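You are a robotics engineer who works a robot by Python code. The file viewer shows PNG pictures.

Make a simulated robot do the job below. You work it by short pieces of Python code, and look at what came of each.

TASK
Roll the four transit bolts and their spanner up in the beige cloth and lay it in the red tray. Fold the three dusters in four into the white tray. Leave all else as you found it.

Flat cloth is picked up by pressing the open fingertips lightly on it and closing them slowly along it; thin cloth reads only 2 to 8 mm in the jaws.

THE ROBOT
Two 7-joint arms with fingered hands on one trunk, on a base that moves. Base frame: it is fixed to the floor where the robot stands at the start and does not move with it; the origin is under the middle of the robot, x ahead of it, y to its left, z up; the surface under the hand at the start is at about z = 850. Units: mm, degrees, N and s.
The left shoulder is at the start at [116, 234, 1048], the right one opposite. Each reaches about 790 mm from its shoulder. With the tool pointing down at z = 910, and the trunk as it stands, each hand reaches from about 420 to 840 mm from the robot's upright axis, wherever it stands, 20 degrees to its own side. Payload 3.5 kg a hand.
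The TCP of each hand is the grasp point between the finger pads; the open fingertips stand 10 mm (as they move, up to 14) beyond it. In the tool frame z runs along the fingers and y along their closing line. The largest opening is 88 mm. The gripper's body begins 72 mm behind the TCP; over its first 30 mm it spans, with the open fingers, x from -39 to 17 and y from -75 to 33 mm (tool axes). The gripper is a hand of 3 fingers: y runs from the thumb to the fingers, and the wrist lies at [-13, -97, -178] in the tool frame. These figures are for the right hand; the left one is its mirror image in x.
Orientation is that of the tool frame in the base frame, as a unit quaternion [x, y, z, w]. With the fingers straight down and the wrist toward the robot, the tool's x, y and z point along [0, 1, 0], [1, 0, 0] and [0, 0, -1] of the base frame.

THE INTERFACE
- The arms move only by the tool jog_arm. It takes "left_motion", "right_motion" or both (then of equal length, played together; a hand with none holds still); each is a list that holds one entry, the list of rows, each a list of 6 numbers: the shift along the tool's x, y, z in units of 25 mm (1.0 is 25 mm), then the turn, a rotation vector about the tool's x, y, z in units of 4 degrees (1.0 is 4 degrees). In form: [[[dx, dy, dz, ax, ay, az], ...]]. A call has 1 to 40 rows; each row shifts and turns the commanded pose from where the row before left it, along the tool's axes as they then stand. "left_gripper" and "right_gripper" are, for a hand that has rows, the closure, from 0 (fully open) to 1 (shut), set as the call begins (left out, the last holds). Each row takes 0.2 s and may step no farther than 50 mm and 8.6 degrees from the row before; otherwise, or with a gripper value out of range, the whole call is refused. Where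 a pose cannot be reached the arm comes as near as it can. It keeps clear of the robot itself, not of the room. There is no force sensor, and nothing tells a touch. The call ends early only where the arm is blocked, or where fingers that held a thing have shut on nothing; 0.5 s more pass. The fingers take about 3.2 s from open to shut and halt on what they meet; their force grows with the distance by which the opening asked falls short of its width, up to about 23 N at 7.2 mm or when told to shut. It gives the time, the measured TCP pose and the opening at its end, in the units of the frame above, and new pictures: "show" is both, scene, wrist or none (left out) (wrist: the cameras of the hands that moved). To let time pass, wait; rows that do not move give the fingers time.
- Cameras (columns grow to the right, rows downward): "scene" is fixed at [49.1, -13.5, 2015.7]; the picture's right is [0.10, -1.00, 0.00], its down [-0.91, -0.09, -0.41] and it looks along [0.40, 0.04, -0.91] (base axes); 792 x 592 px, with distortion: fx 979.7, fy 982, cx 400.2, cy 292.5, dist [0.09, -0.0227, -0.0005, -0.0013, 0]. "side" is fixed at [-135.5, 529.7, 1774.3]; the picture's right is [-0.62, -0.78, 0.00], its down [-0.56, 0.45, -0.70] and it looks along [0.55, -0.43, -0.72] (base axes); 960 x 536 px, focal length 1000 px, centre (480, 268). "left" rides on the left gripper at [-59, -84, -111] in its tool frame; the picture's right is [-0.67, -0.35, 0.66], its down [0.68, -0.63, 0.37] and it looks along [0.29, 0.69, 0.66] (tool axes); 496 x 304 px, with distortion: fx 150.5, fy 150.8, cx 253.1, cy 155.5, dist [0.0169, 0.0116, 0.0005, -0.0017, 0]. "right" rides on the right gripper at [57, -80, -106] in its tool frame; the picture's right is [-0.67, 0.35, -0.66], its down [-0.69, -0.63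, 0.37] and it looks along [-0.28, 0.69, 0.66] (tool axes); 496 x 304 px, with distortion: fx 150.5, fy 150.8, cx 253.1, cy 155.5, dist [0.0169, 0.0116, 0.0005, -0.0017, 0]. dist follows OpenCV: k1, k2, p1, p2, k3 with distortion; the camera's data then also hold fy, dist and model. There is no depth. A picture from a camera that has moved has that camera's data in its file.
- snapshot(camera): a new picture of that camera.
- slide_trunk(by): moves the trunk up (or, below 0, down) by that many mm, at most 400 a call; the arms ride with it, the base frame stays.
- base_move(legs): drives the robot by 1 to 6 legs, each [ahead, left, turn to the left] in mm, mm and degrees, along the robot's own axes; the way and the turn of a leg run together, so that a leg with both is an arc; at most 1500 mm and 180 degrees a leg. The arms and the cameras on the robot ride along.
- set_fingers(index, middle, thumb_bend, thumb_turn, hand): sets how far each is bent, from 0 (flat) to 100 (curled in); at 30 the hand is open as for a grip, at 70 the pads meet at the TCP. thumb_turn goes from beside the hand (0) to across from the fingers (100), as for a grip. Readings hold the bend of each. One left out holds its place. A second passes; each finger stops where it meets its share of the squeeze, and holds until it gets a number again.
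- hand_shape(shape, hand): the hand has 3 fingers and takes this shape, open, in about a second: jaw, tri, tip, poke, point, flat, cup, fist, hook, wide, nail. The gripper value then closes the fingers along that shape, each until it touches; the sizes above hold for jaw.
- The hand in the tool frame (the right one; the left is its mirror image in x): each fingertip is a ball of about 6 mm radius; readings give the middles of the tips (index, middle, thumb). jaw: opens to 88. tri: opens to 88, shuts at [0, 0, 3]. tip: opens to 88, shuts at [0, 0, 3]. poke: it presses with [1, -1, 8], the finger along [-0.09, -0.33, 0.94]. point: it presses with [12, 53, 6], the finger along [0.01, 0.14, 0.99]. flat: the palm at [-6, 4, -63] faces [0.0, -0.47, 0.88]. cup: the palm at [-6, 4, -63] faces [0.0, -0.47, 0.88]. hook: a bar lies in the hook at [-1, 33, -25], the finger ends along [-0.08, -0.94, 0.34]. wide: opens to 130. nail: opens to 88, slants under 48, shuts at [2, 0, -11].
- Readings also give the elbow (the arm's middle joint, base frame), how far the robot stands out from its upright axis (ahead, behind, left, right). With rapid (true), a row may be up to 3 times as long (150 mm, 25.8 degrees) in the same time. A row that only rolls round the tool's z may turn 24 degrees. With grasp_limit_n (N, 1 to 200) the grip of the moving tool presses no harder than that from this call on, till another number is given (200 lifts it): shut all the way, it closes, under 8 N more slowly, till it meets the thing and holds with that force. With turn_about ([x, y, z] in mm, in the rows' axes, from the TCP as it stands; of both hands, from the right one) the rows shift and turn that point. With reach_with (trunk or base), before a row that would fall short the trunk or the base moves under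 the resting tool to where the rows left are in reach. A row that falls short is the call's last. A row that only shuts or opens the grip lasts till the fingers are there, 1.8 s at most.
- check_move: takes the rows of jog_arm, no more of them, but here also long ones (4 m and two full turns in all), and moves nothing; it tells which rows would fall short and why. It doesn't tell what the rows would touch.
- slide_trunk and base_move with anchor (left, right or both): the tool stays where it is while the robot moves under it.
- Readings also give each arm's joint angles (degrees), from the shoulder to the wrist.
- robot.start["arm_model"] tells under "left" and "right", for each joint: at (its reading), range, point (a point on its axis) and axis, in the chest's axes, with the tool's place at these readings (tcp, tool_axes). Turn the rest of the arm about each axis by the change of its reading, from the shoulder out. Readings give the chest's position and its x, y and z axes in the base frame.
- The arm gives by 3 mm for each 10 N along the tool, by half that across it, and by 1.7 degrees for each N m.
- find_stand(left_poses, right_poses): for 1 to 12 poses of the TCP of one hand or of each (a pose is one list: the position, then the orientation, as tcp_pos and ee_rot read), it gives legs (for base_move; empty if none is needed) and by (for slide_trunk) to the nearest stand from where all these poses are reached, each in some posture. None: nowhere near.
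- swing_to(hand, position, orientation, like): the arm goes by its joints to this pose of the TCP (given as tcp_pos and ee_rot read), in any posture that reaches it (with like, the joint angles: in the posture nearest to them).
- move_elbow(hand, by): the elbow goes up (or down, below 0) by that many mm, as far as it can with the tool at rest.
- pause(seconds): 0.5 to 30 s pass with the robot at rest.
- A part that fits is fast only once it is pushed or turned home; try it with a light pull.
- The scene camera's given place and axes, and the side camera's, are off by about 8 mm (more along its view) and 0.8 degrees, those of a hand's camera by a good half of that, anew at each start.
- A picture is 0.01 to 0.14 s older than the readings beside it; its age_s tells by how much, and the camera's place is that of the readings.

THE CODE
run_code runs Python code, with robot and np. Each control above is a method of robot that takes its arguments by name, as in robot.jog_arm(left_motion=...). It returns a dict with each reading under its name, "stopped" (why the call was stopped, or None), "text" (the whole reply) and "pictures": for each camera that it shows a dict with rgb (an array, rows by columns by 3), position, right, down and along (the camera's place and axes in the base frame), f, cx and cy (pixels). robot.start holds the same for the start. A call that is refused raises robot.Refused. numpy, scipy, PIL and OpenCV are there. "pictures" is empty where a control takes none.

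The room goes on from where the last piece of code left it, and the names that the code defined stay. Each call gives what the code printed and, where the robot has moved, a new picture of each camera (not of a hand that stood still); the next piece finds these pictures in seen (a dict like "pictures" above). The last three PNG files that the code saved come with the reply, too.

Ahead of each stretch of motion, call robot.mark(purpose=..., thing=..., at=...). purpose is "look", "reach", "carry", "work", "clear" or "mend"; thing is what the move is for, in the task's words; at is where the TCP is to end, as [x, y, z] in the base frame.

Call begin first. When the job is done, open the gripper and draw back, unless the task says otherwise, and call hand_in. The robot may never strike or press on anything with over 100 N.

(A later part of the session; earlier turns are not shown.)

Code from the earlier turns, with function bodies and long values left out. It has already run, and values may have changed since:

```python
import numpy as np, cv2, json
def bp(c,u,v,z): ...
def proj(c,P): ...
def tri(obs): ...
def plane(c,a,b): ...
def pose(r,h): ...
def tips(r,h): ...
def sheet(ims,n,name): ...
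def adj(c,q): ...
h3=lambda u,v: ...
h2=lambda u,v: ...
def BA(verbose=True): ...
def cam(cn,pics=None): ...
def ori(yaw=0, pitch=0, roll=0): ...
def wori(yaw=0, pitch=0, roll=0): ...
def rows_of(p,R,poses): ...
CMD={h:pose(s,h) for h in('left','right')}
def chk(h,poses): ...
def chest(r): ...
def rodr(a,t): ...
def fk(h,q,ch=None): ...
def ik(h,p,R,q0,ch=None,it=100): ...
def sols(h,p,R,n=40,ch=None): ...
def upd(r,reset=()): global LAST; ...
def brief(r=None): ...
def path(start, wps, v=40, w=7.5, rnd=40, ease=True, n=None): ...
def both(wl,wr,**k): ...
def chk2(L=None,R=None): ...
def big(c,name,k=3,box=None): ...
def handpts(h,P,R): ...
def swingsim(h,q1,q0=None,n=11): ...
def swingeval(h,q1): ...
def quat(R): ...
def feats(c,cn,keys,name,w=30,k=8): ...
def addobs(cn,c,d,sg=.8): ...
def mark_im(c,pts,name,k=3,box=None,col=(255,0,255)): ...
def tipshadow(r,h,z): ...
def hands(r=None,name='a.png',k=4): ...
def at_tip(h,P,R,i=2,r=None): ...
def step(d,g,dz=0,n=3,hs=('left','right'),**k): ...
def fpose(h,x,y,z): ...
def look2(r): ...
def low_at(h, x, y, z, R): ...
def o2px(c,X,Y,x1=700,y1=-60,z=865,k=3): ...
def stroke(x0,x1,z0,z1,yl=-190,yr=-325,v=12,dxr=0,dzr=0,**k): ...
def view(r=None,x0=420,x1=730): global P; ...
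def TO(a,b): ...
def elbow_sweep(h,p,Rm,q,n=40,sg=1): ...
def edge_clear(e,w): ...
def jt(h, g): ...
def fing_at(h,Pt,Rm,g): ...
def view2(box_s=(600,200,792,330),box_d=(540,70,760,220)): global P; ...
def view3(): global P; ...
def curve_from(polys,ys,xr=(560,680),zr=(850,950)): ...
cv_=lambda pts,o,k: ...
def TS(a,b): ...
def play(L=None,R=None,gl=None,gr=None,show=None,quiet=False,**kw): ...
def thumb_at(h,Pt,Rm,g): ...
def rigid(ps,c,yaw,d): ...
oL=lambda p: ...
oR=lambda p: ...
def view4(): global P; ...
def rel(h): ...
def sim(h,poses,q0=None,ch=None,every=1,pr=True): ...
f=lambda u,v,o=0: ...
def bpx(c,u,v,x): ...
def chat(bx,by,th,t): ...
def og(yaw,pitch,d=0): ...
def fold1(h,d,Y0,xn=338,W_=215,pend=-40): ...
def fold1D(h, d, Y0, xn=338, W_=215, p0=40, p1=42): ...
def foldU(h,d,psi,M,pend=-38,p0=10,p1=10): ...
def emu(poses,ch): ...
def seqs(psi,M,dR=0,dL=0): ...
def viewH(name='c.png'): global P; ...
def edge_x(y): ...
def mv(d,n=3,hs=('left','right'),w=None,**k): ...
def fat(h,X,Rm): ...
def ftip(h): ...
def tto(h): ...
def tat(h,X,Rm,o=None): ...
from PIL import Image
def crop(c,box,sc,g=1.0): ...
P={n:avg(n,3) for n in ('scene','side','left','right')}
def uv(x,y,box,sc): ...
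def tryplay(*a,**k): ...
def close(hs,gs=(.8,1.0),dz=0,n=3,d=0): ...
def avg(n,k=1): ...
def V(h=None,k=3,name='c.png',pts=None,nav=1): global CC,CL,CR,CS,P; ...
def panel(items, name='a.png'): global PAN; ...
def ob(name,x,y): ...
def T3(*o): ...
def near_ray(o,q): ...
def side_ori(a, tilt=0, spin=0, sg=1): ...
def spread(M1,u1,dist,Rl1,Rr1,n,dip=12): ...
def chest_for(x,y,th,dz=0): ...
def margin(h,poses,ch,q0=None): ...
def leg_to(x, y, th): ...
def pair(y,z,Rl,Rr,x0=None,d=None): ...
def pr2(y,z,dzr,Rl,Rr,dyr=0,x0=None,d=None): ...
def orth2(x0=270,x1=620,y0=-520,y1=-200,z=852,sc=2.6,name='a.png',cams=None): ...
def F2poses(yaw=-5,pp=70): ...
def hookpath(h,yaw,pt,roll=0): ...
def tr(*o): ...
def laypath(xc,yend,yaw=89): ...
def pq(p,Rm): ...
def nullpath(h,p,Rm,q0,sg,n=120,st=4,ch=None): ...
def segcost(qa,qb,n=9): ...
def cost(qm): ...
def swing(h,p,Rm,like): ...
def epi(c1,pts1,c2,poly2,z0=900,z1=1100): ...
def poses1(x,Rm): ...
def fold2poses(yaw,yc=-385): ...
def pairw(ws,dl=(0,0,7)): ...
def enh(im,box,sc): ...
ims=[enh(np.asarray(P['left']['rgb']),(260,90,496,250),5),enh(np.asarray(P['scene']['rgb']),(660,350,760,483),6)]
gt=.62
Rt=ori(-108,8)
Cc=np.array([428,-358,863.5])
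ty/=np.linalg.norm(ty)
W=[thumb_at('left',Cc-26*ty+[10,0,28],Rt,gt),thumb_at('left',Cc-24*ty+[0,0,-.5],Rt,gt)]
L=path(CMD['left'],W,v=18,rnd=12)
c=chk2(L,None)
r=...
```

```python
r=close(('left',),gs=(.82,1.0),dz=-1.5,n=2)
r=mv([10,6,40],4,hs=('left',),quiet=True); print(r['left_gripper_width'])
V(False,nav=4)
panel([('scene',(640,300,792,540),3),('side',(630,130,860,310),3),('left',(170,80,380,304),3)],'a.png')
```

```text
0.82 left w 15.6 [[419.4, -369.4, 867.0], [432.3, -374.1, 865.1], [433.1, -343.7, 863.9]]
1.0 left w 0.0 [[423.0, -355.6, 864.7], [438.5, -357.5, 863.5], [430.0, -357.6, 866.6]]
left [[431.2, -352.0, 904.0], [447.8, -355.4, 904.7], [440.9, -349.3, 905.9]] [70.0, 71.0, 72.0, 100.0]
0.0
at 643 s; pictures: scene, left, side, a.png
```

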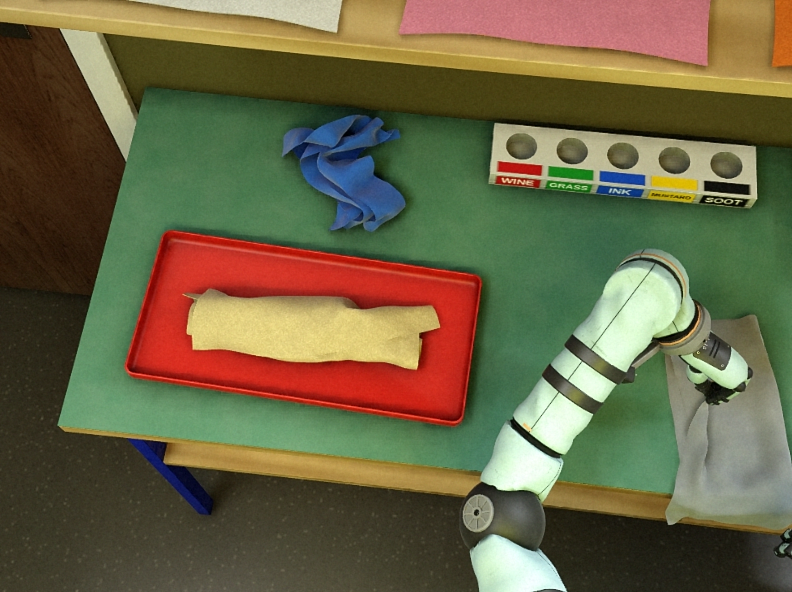

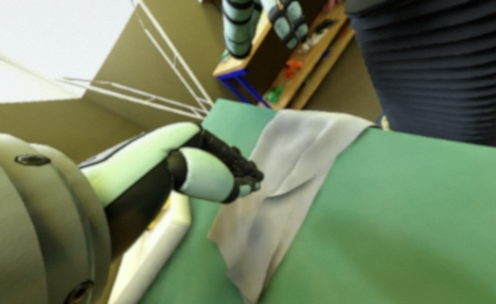

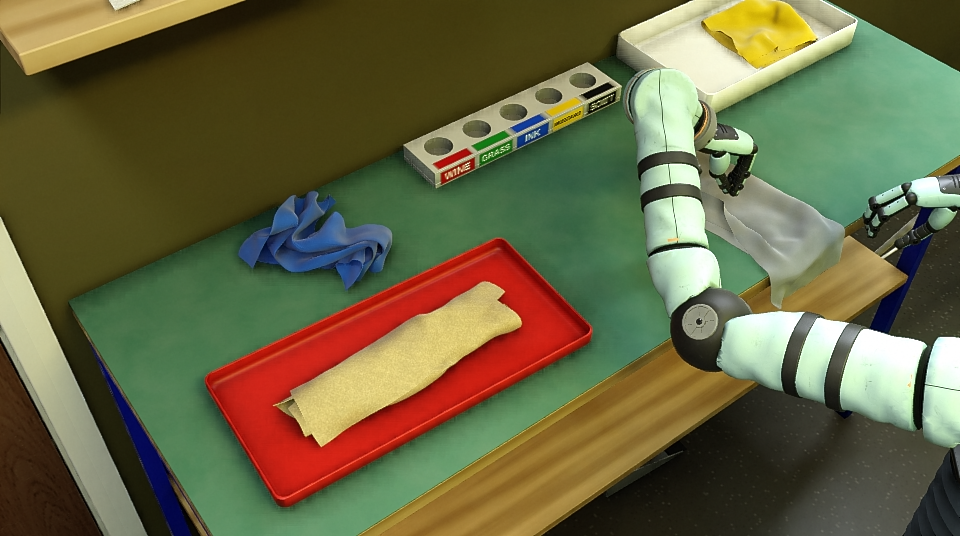

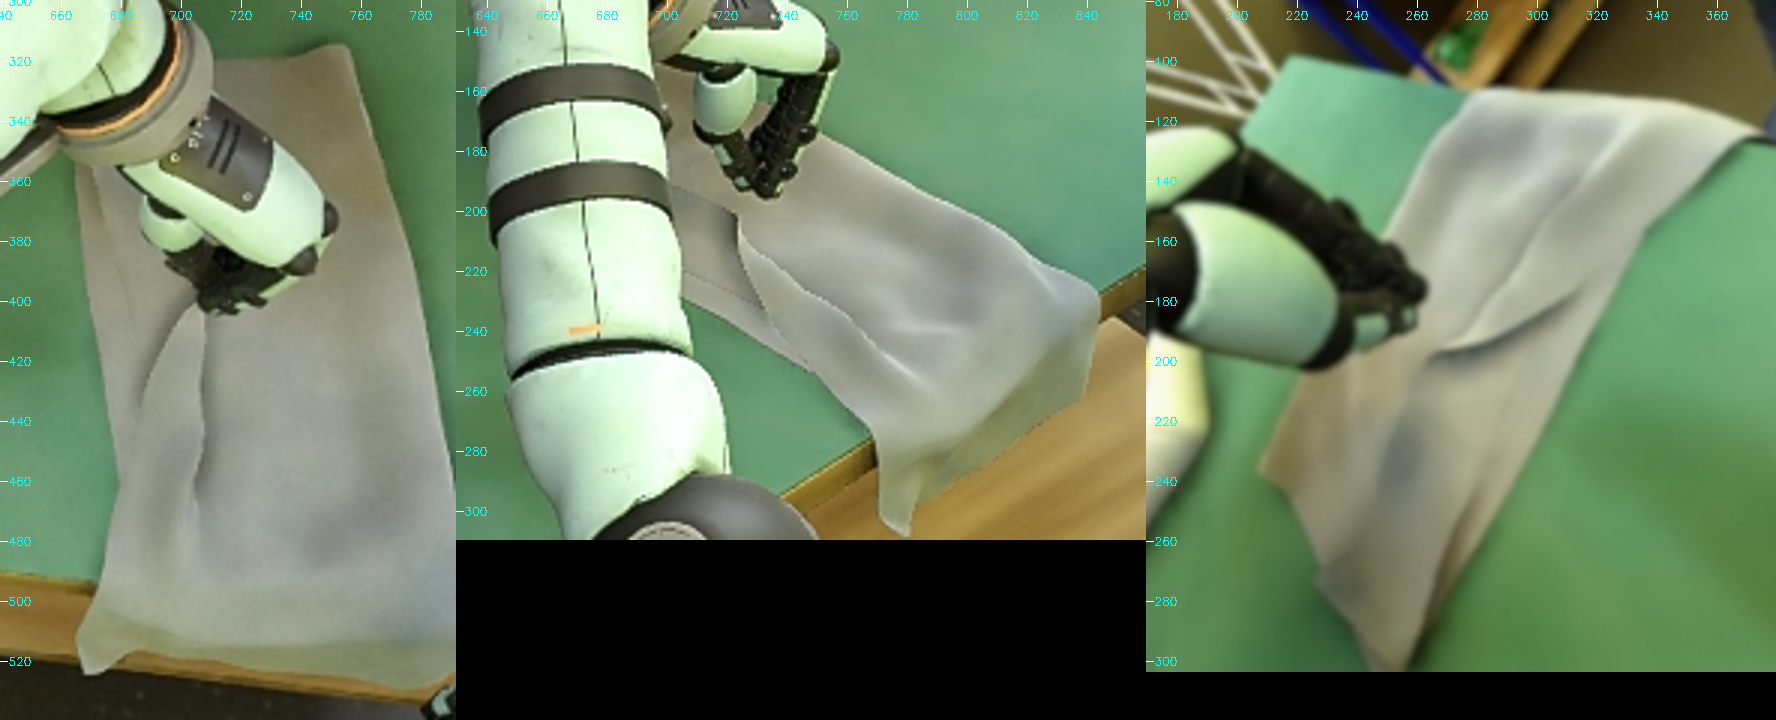

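```python
V(False,nav=8)
ims=[enh(np.asarray(P['scene']['rgb']),(655,460,745,540),7),enh(np.asarray(P['side']['rgb']),(750,235,830,315),7),enh(np.asarray(P['right']['rgb']),(185,140,265,220),7)]
Image.fromarray(np.hstack(ims)).save('b.png')
panel([('scene',(655,460,745,540),7),('side',(750,235,830,315),7),('right',(185,140,265,220),7)],'a.png')
```

```text
at 643 s; pictures: b.png, a.png
```

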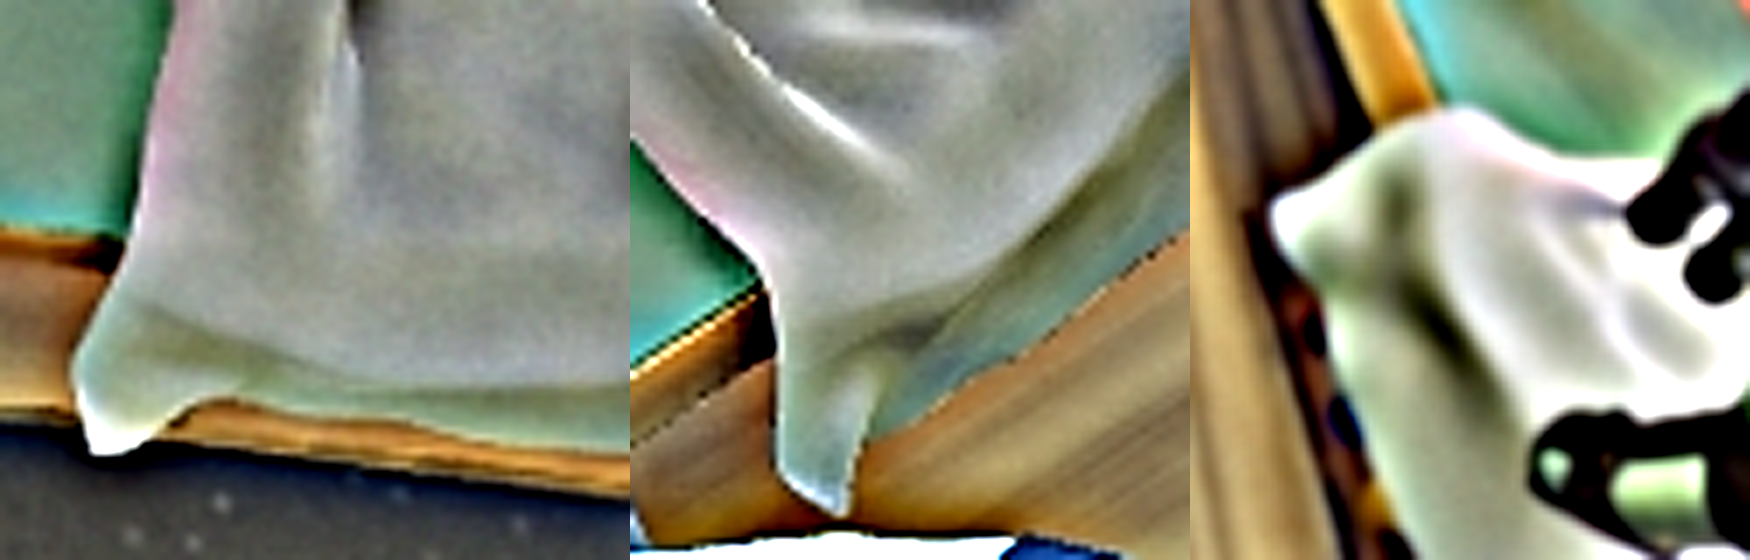

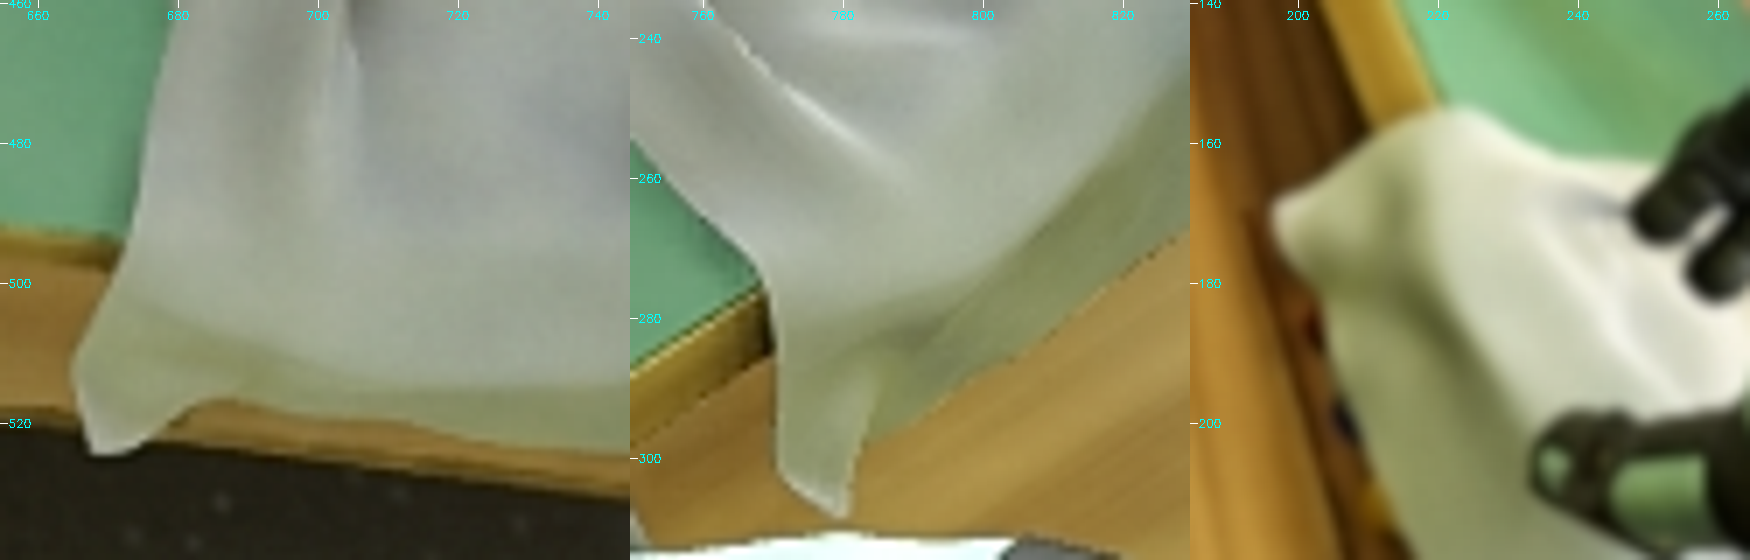

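```python
print('tip'); tr(('scene',668,524.5),('side',780,308.5),('right',196.5,170))
tr(('scene',665,514),('side',771,302))
print('top edge'); e=epi(CS,[(770.5,292),(770,282),(767,272),(760,264)],CC,[(665,514),(668,504),(672,495),(675,485),(677,470),(679,460)],790,880)
print('end edge'); e=epi(CS,[(781,303),(783,297),(790,294),(805,285),(825,270),(838,261)],CC,[(668,524.5),(674,523),(681,518),(688,516.5),(710,519),(730,523),(760,526),(785,528)],780,860)
print('lower corner was at',)
# left cam sees the underside?
print(proj(CL,np.array([300,-330,815.])))
```

```text
tip
[ 303.2 -324.8  803.5] [0.2 0.8 0.8]
[ 314.7 -319.4  810.6] [0.8 0.8]
top edge
(770.5, 292) [ 320.3 -318.8  826. ] 0.1 R px [[211. 162.]]
(770, 282) [ 324.8 -318.2  841.5] 0.1 R px [[217. 157.]]
(767, 272) [ 334.  -320.   851.5] 0.1 R px [[224. 156.]]
(760, 264) [ 348.7 -323.2  852.5] 0.2 R px [[230. 158.]]
end edge
(781, 303) [ 318.5 -351.7  784. ] 0.0 R px [[201. 188.]]
(783, 297) [ 311.6 -338.6  810.5] 0.5 R px [[205. 174.]]
(790, 294) [ 316.6 -364.3  795. ] 0.1 R px [[206. 191.]]
(805, 285) [ 314.9 -393.4  795. ] 0.1 R px [[210. 205.]]
(825, 270) [ 311.7 -428.4  804.5] 0.1 R px [[220. 223.]]
(838, 261) [ 312.5 -458.5  802.5] 0.1 R px [[226. 243.]]
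lower corner was at
[[382.9 121.3]]
at 643 s; pictures: none, as the robot has not moved
```

```python
robot.mark(purpose='mend',thing='grey duster, near top corner',at=[297,-326,832])
g3=.3; yb=-326; Rh=ori(-8,105)
WR=[thumb_at('right',(232,-385,835),ori(15,70),g3),thumb_at('right',(270,yb,778),Rh,g3),thumb_at('right',(300,yb,774),Rh,g3)]
R=path(CMD['right'],WR,v=26,rnd=25)
L=path(CMD['left'],[(np.array([470,-300,950.]),ori(-75,0))],n=8); L=L+[L[-1]]*(len(R)-len(L))
R2=path(R[-1],[thumb_at('right',(327,yb,777),Rh,g3),thumb_at('right',(327,yb,808),Rh,g3),thumb_at('right',(311,yb,816),Rh,g3),thumb_at('right',(299,yb,827),Rh,g3)],v=11,rnd=8)
c=chk2(L,R+R2); print(len(R),c); o=sim('right',R+R2,every=5)
```

```text
16 right hand would fall short: row 16, 17, 18 (row 16: the arm would meet the robot's body; short by 9.0 mm and 0.0 degrees; another posture of the arm reaches the last pose; with reach_with the robot looks for a place from which the rows are in reach)
  r [ 249 -427  912] e 0.000 [ 67  35 -48 139  52 -88  72] el [ 131 -808  895] wr [ 133 -550 1023]
  r [ 244 -395  882] e 0.000 [ 48  22 -70 133 -21 -83  86] el [  57 -753  791] wr [  63 -485  895]
  r [ 250 -353  841] e 0.000 [ 42   4 -79  94 -72 -94 119] el [  24 -663  760] wr [  70 -379  752]
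  r [ 288 -324  809] e 0.000 [  45  -18  -69   44  -83 -118  154] el [  25 -550  790] wr [ 141 -317  669]
  r [ 315 -324  833] e 0.000 [  49  -17  -66   46  -84 -113  151] el [  42 -553  798] wr [ 168 -317  693]
  r [ 287 -324  862] e 0.000 [  46  -13  -69   62  -87 -107  138] el [  34 -577  783] wr [ 140 -317  722]
at 643 s; pictures: scene, side
```

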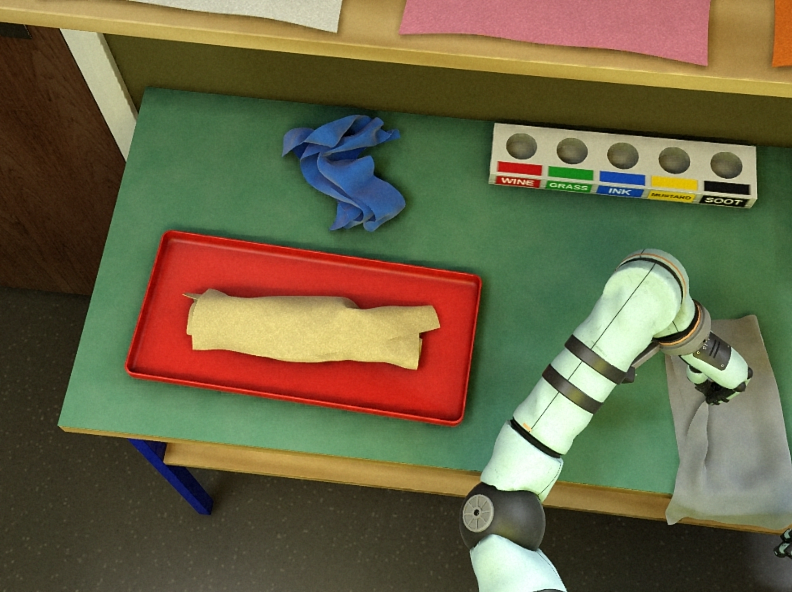

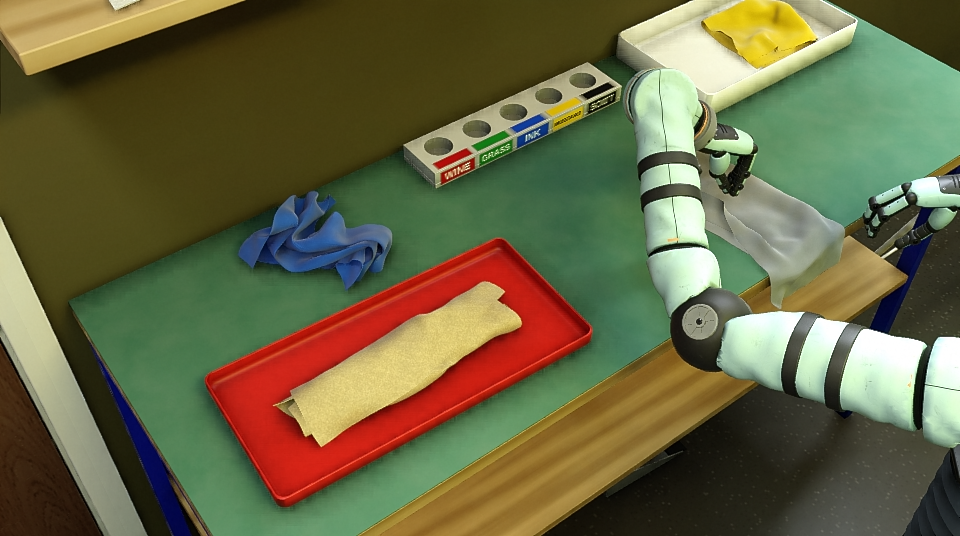

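```python
r=upd(robot.base_move(legs=[leg_to(-178,-345,-9)]),reset=('left','right')); brief()
WR=[thumb_at('right',(235,-345,835),ori(15,70),g3),thumb_at('right',(270,yb,778),Rh,g3),thumb_at('right',(298,yb,774),Rh,g3)]
R=path(CMD['right'],WR,v=26,rnd=25)
L=path(CMD['left'],[(np.array([470,-290,950.]),ori(-75,0))],n=8); L=L+[L[-1]]*(len(R)-len(L))
R2=path(R[-1],[thumb_at('right',(327,yb,777),Rh,g3),thumb_at('right',(327,yb,808),Rh,g3),thumb_at('right',(311,yb,816),Rh,g3),thumb_at('right',(299,yb,827),Rh,g3)],v=11,rnd=8)
c=chk2(L,R+R2); print(len(R),c)
if 'every row' in c:
    r=tryplay(L,R,gl=.7,gr=g3); V(None,nav=3)
```

```text
t 644.7 stopped None base [-180.1, -344.2, -9.4] chest [-121.5, -353.1, 1042.5]
  left [ 432.  -275.9  907.5] err [0. 0. 0.] 0.0 w 0.0 q [74, 45, -22, 73, 142, -121, -19] el [247.0, -34.0, 961.0]
  right [ 242.3 -356.   914.5] err [0. 0. 0.] 0.0 w 30.7 q [70, 37, -47, 138, 60, -87, 72] el [129.0, -739.0, 912.0]
15 every row is in reach
t 648.1 stopped None base [-180.1, -344.4, -9.5] chest [-122.0, -352.2, 1042.6]
  left [ 470.  -289.6  949.1] err [ 0.   0.4 -0.9] 0.3 w 25.7 q [81, 48, -27, 78, 119, -106, 8] el [255.0, -34.0, 994.0]
  right [ 285.7 -323.7  808.8] err [-0.5  0.6 -0.1] 0.1 w 60.6 q [40, -2, -69, 67, -88, -109, 146] el [10.0, -560.0, 760.0]
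at 648 s; pictures: scene, right, left, side, c.png
```

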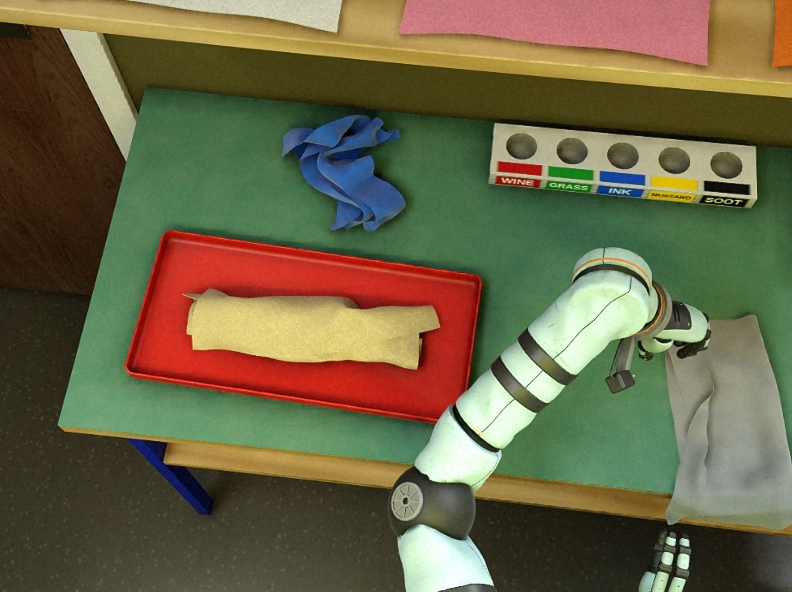

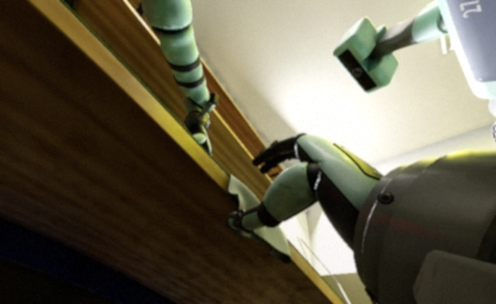

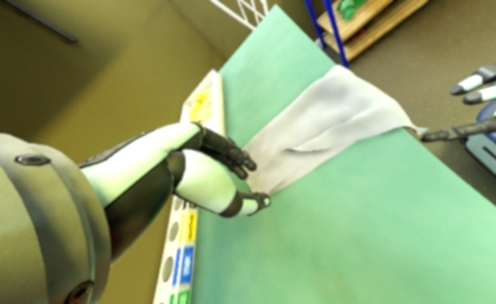

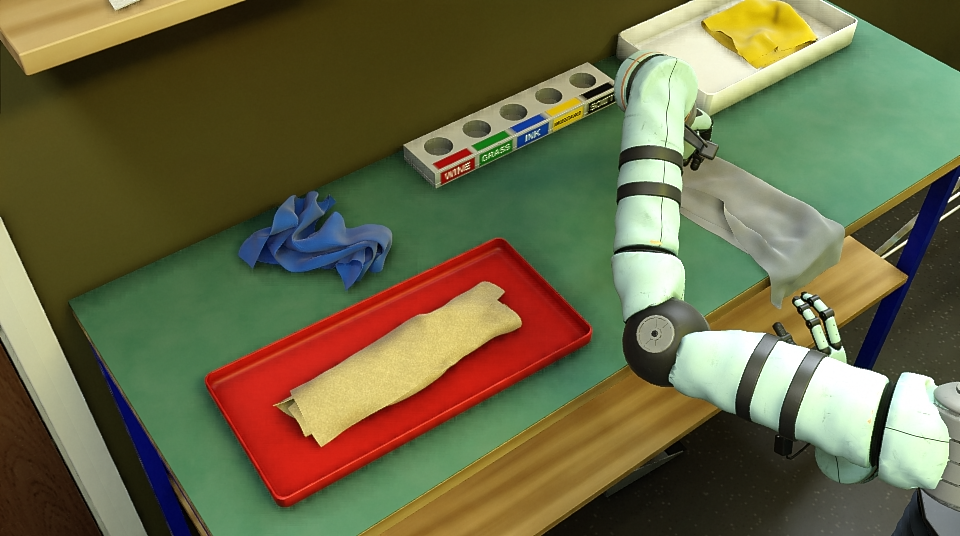

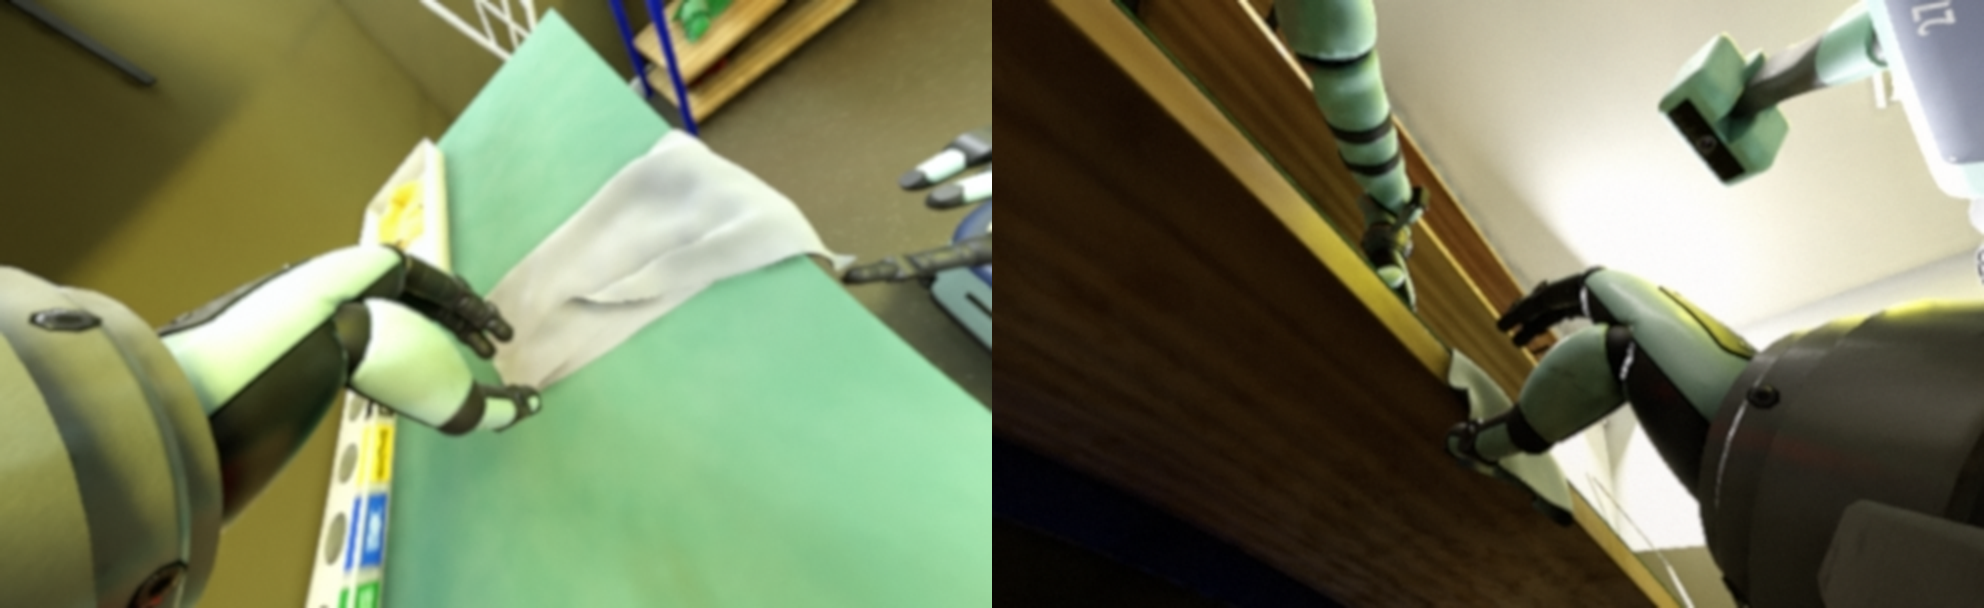

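```python
r=tryplay(None,R2,quiet=True); print(tips(r,'right').round(1))
V(False,nav=4)
panel([('scene',(645,480,735,570),5),('side',(750,245,840,335),5),('left',(380,70,470,160),5),('right',(200,150,290,240),5)],'a.png')
```

```text
[[ 281.4 -316.9  897.7]
 [ 279.  -331.9  897.8]
 [ 299.7 -325.   827.5]]
at 650 s; pictures: scene, right, side, a.png
```

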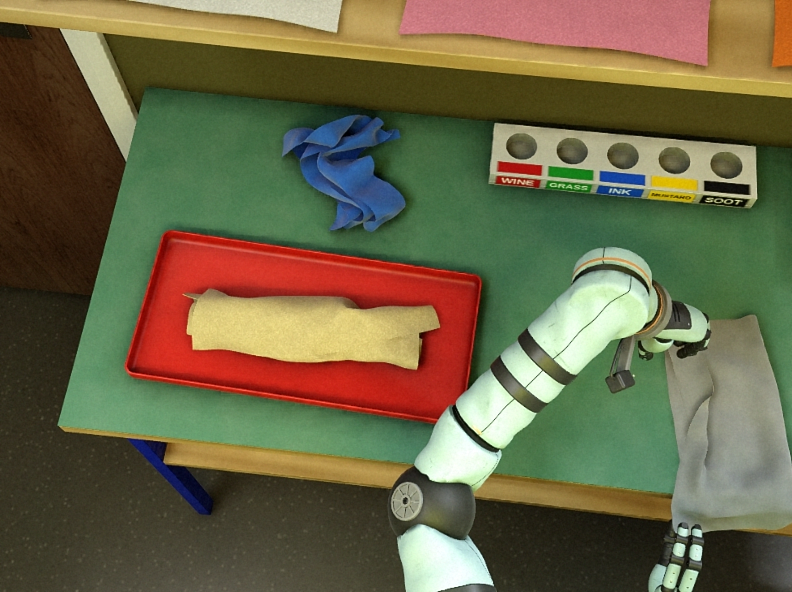

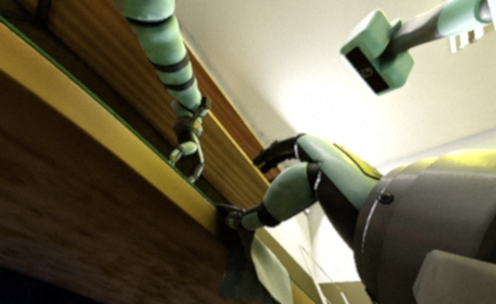

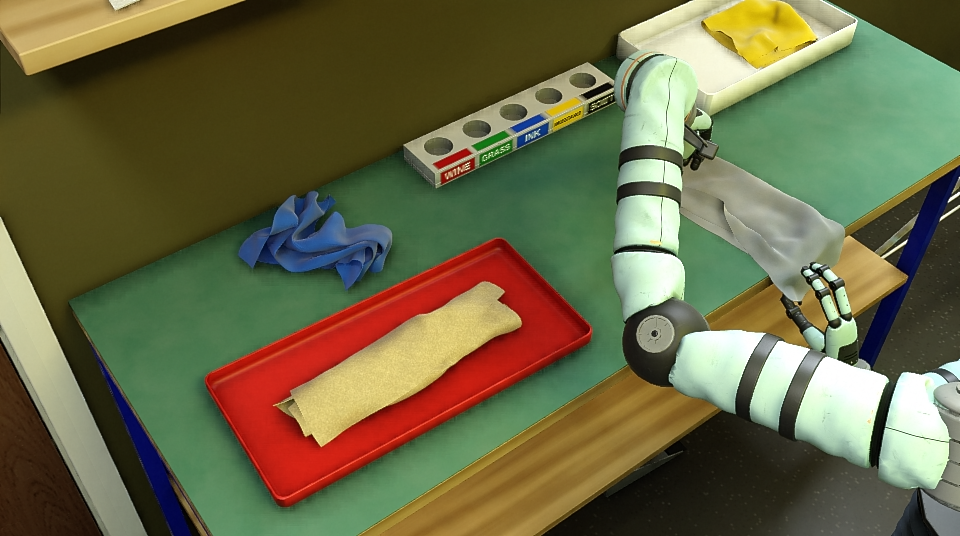

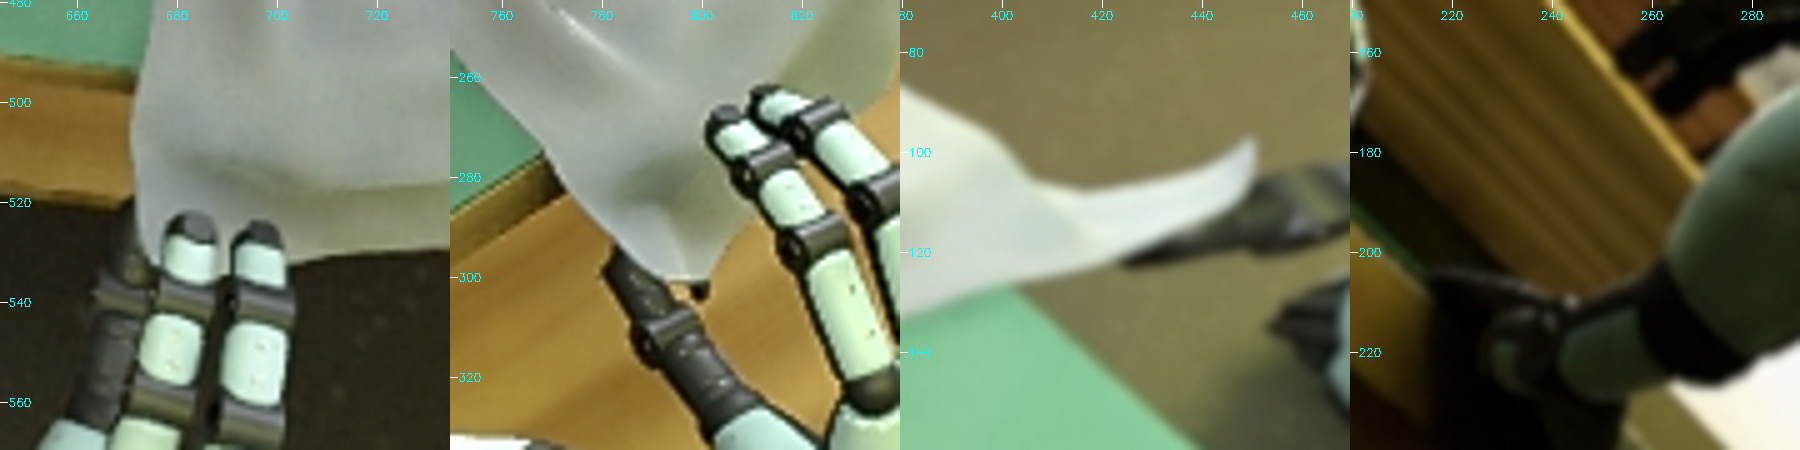

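```python
Tp=[(303,-326,821),(305,-330,819),(305,-333,820),(303,-333,823),(301,-333,826),(300,-333,827)]
W=[thumb_at('right',Tp[i],Rh,g3+(.66-g3)*(i+1)/6) for i in range(6)]
r=tryplay(None,W,gr=.66,quiet=True); print(tips(r,'right').round(1))
V(False,nav=2)
panel([('scene',(645,480,735,570),5),('side',(750,245,840,335),5),('left',(380,70,470,160),5),('right',(200,150,290,240),5)],'b.png')
W=[thumb_at('right',Tp[-1],Rh,.66+.34*(i+1)/6) for i in range(6)]
r=tryplay(None,W,gr=1.0,quiet=True); print(r['right_gripper_width'],tips(r,'right').round(1))
V(False,nav=2)
panel([('scene',(645,480,735,570),5),('side',(750,245,840,335),5),('left',(380,70,470,160),5),('right',(200,150,290,240),5)],'a.png')
```

```text
[[ 291.  -325.9  868. ]
 [ 289.3 -340.2  867.9]
 [ 300.5 -332.8  827.7]]
0.0 [[ 298.8 -327.6  834.8]
 [ 298.  -340.3  836.2]
 [ 300.8 -333.3  825.3]]
at 655 s; pictures: scene, right, side, b.png, a.png
```

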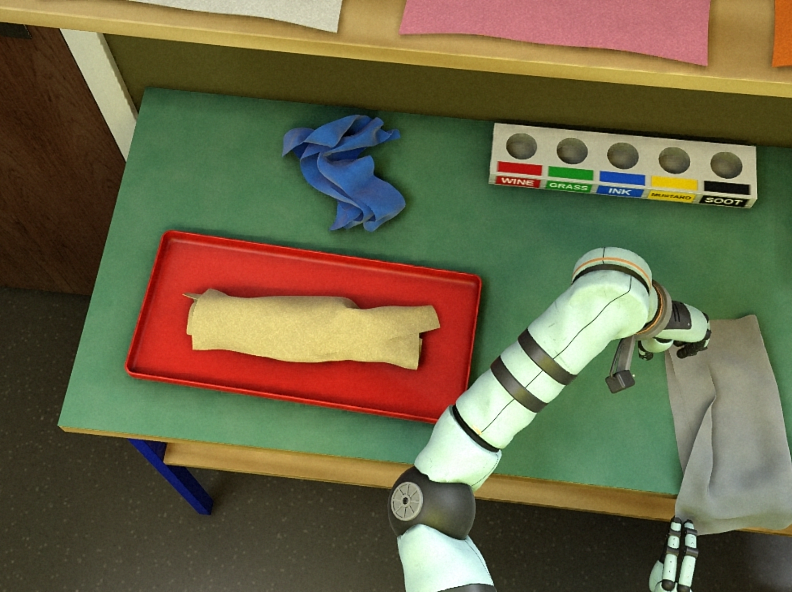

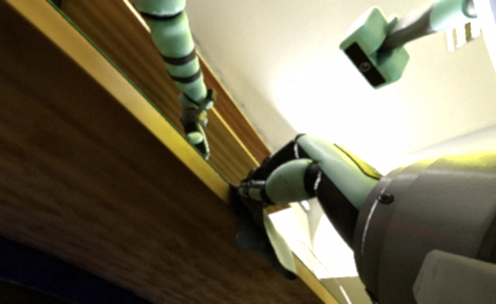

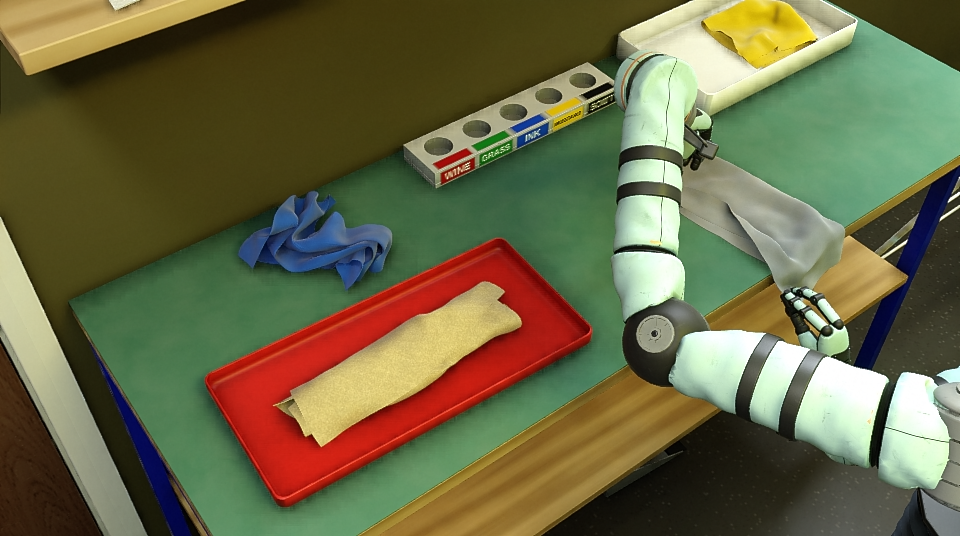

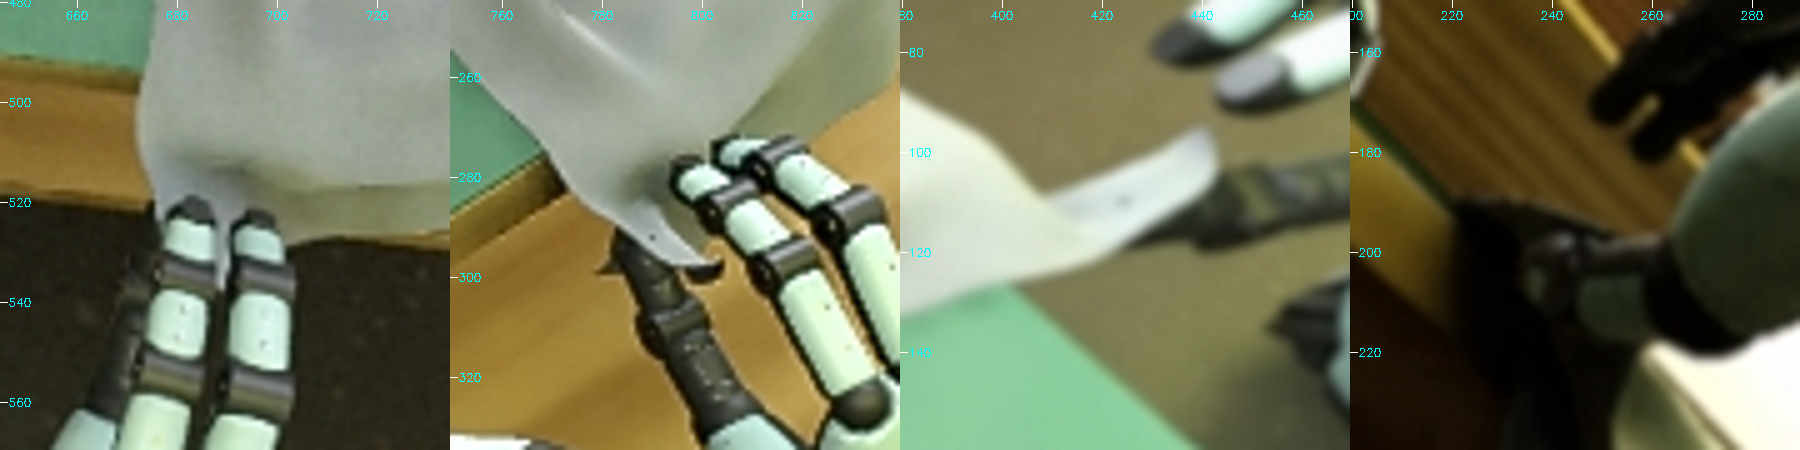

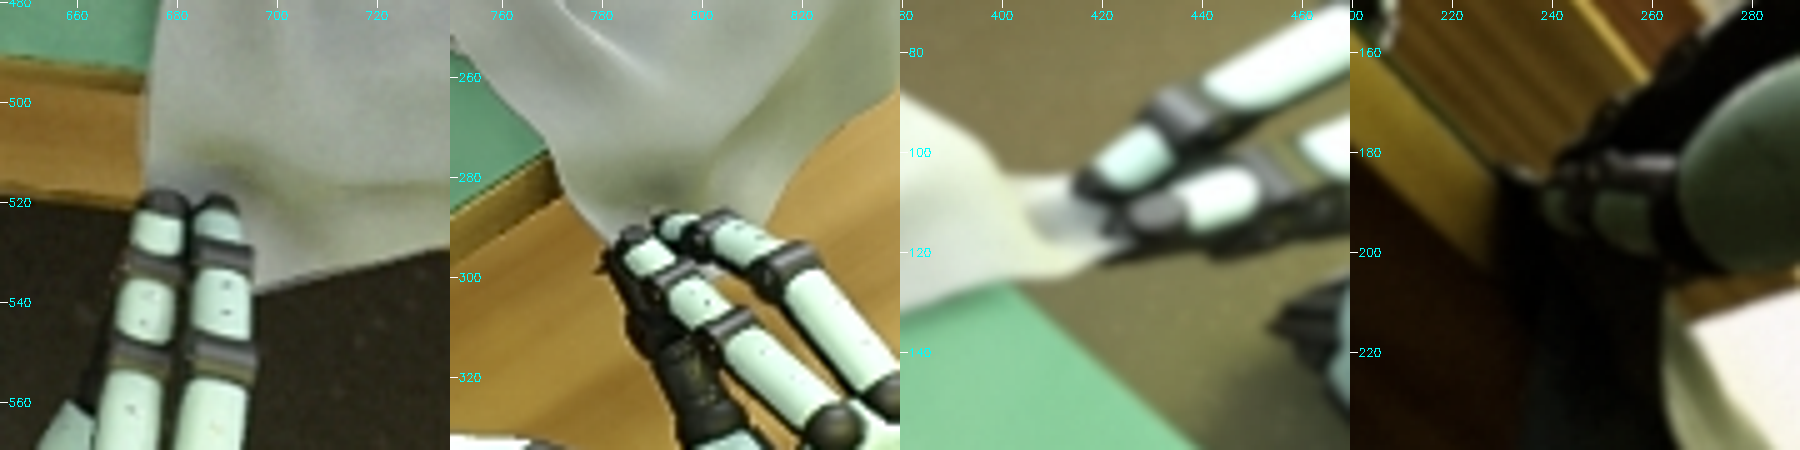

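```python
W=[(np.array([290,-338,865.]),ori(-4,95,5)),(np.array([296,-365,925.]),ori(3,82,15)),(np.array([305,-400,965.]),ori(8,72,20))]
R=path(CMD['right'],W,v=15,rnd=20); c=chk2(None,R); print(c)
if 'every row' in c: r=tryplay(None,R)
V(None,nav=3)
panel([('scene',(640,300,792,560),3),('side',(630,130,890,330),4)],'a.png')
```

```text
every row is in reach
t 658.7 stopped None base [-180.1, -344.3, -9.5] chest [-121.9, -352.8, 1042.6]
  left [ 470.  -289.9  949.5] err [ 0.   0.1 -0.5] 0.3 w 25.7 q [81, 48, -27, 78, 119, -106, 8] el [255.0, -34.0, 995.0]
  right [ 304.3 -399.6  965.6] err [-0.7  0.4  0.6] 0.4 w 0.0 q [47, 20, -55, 132, -32, -86, 106] el [49.0, -674.0, 790.0]
at 659 s; pictures: scene, right, side, c.png, a.png
```

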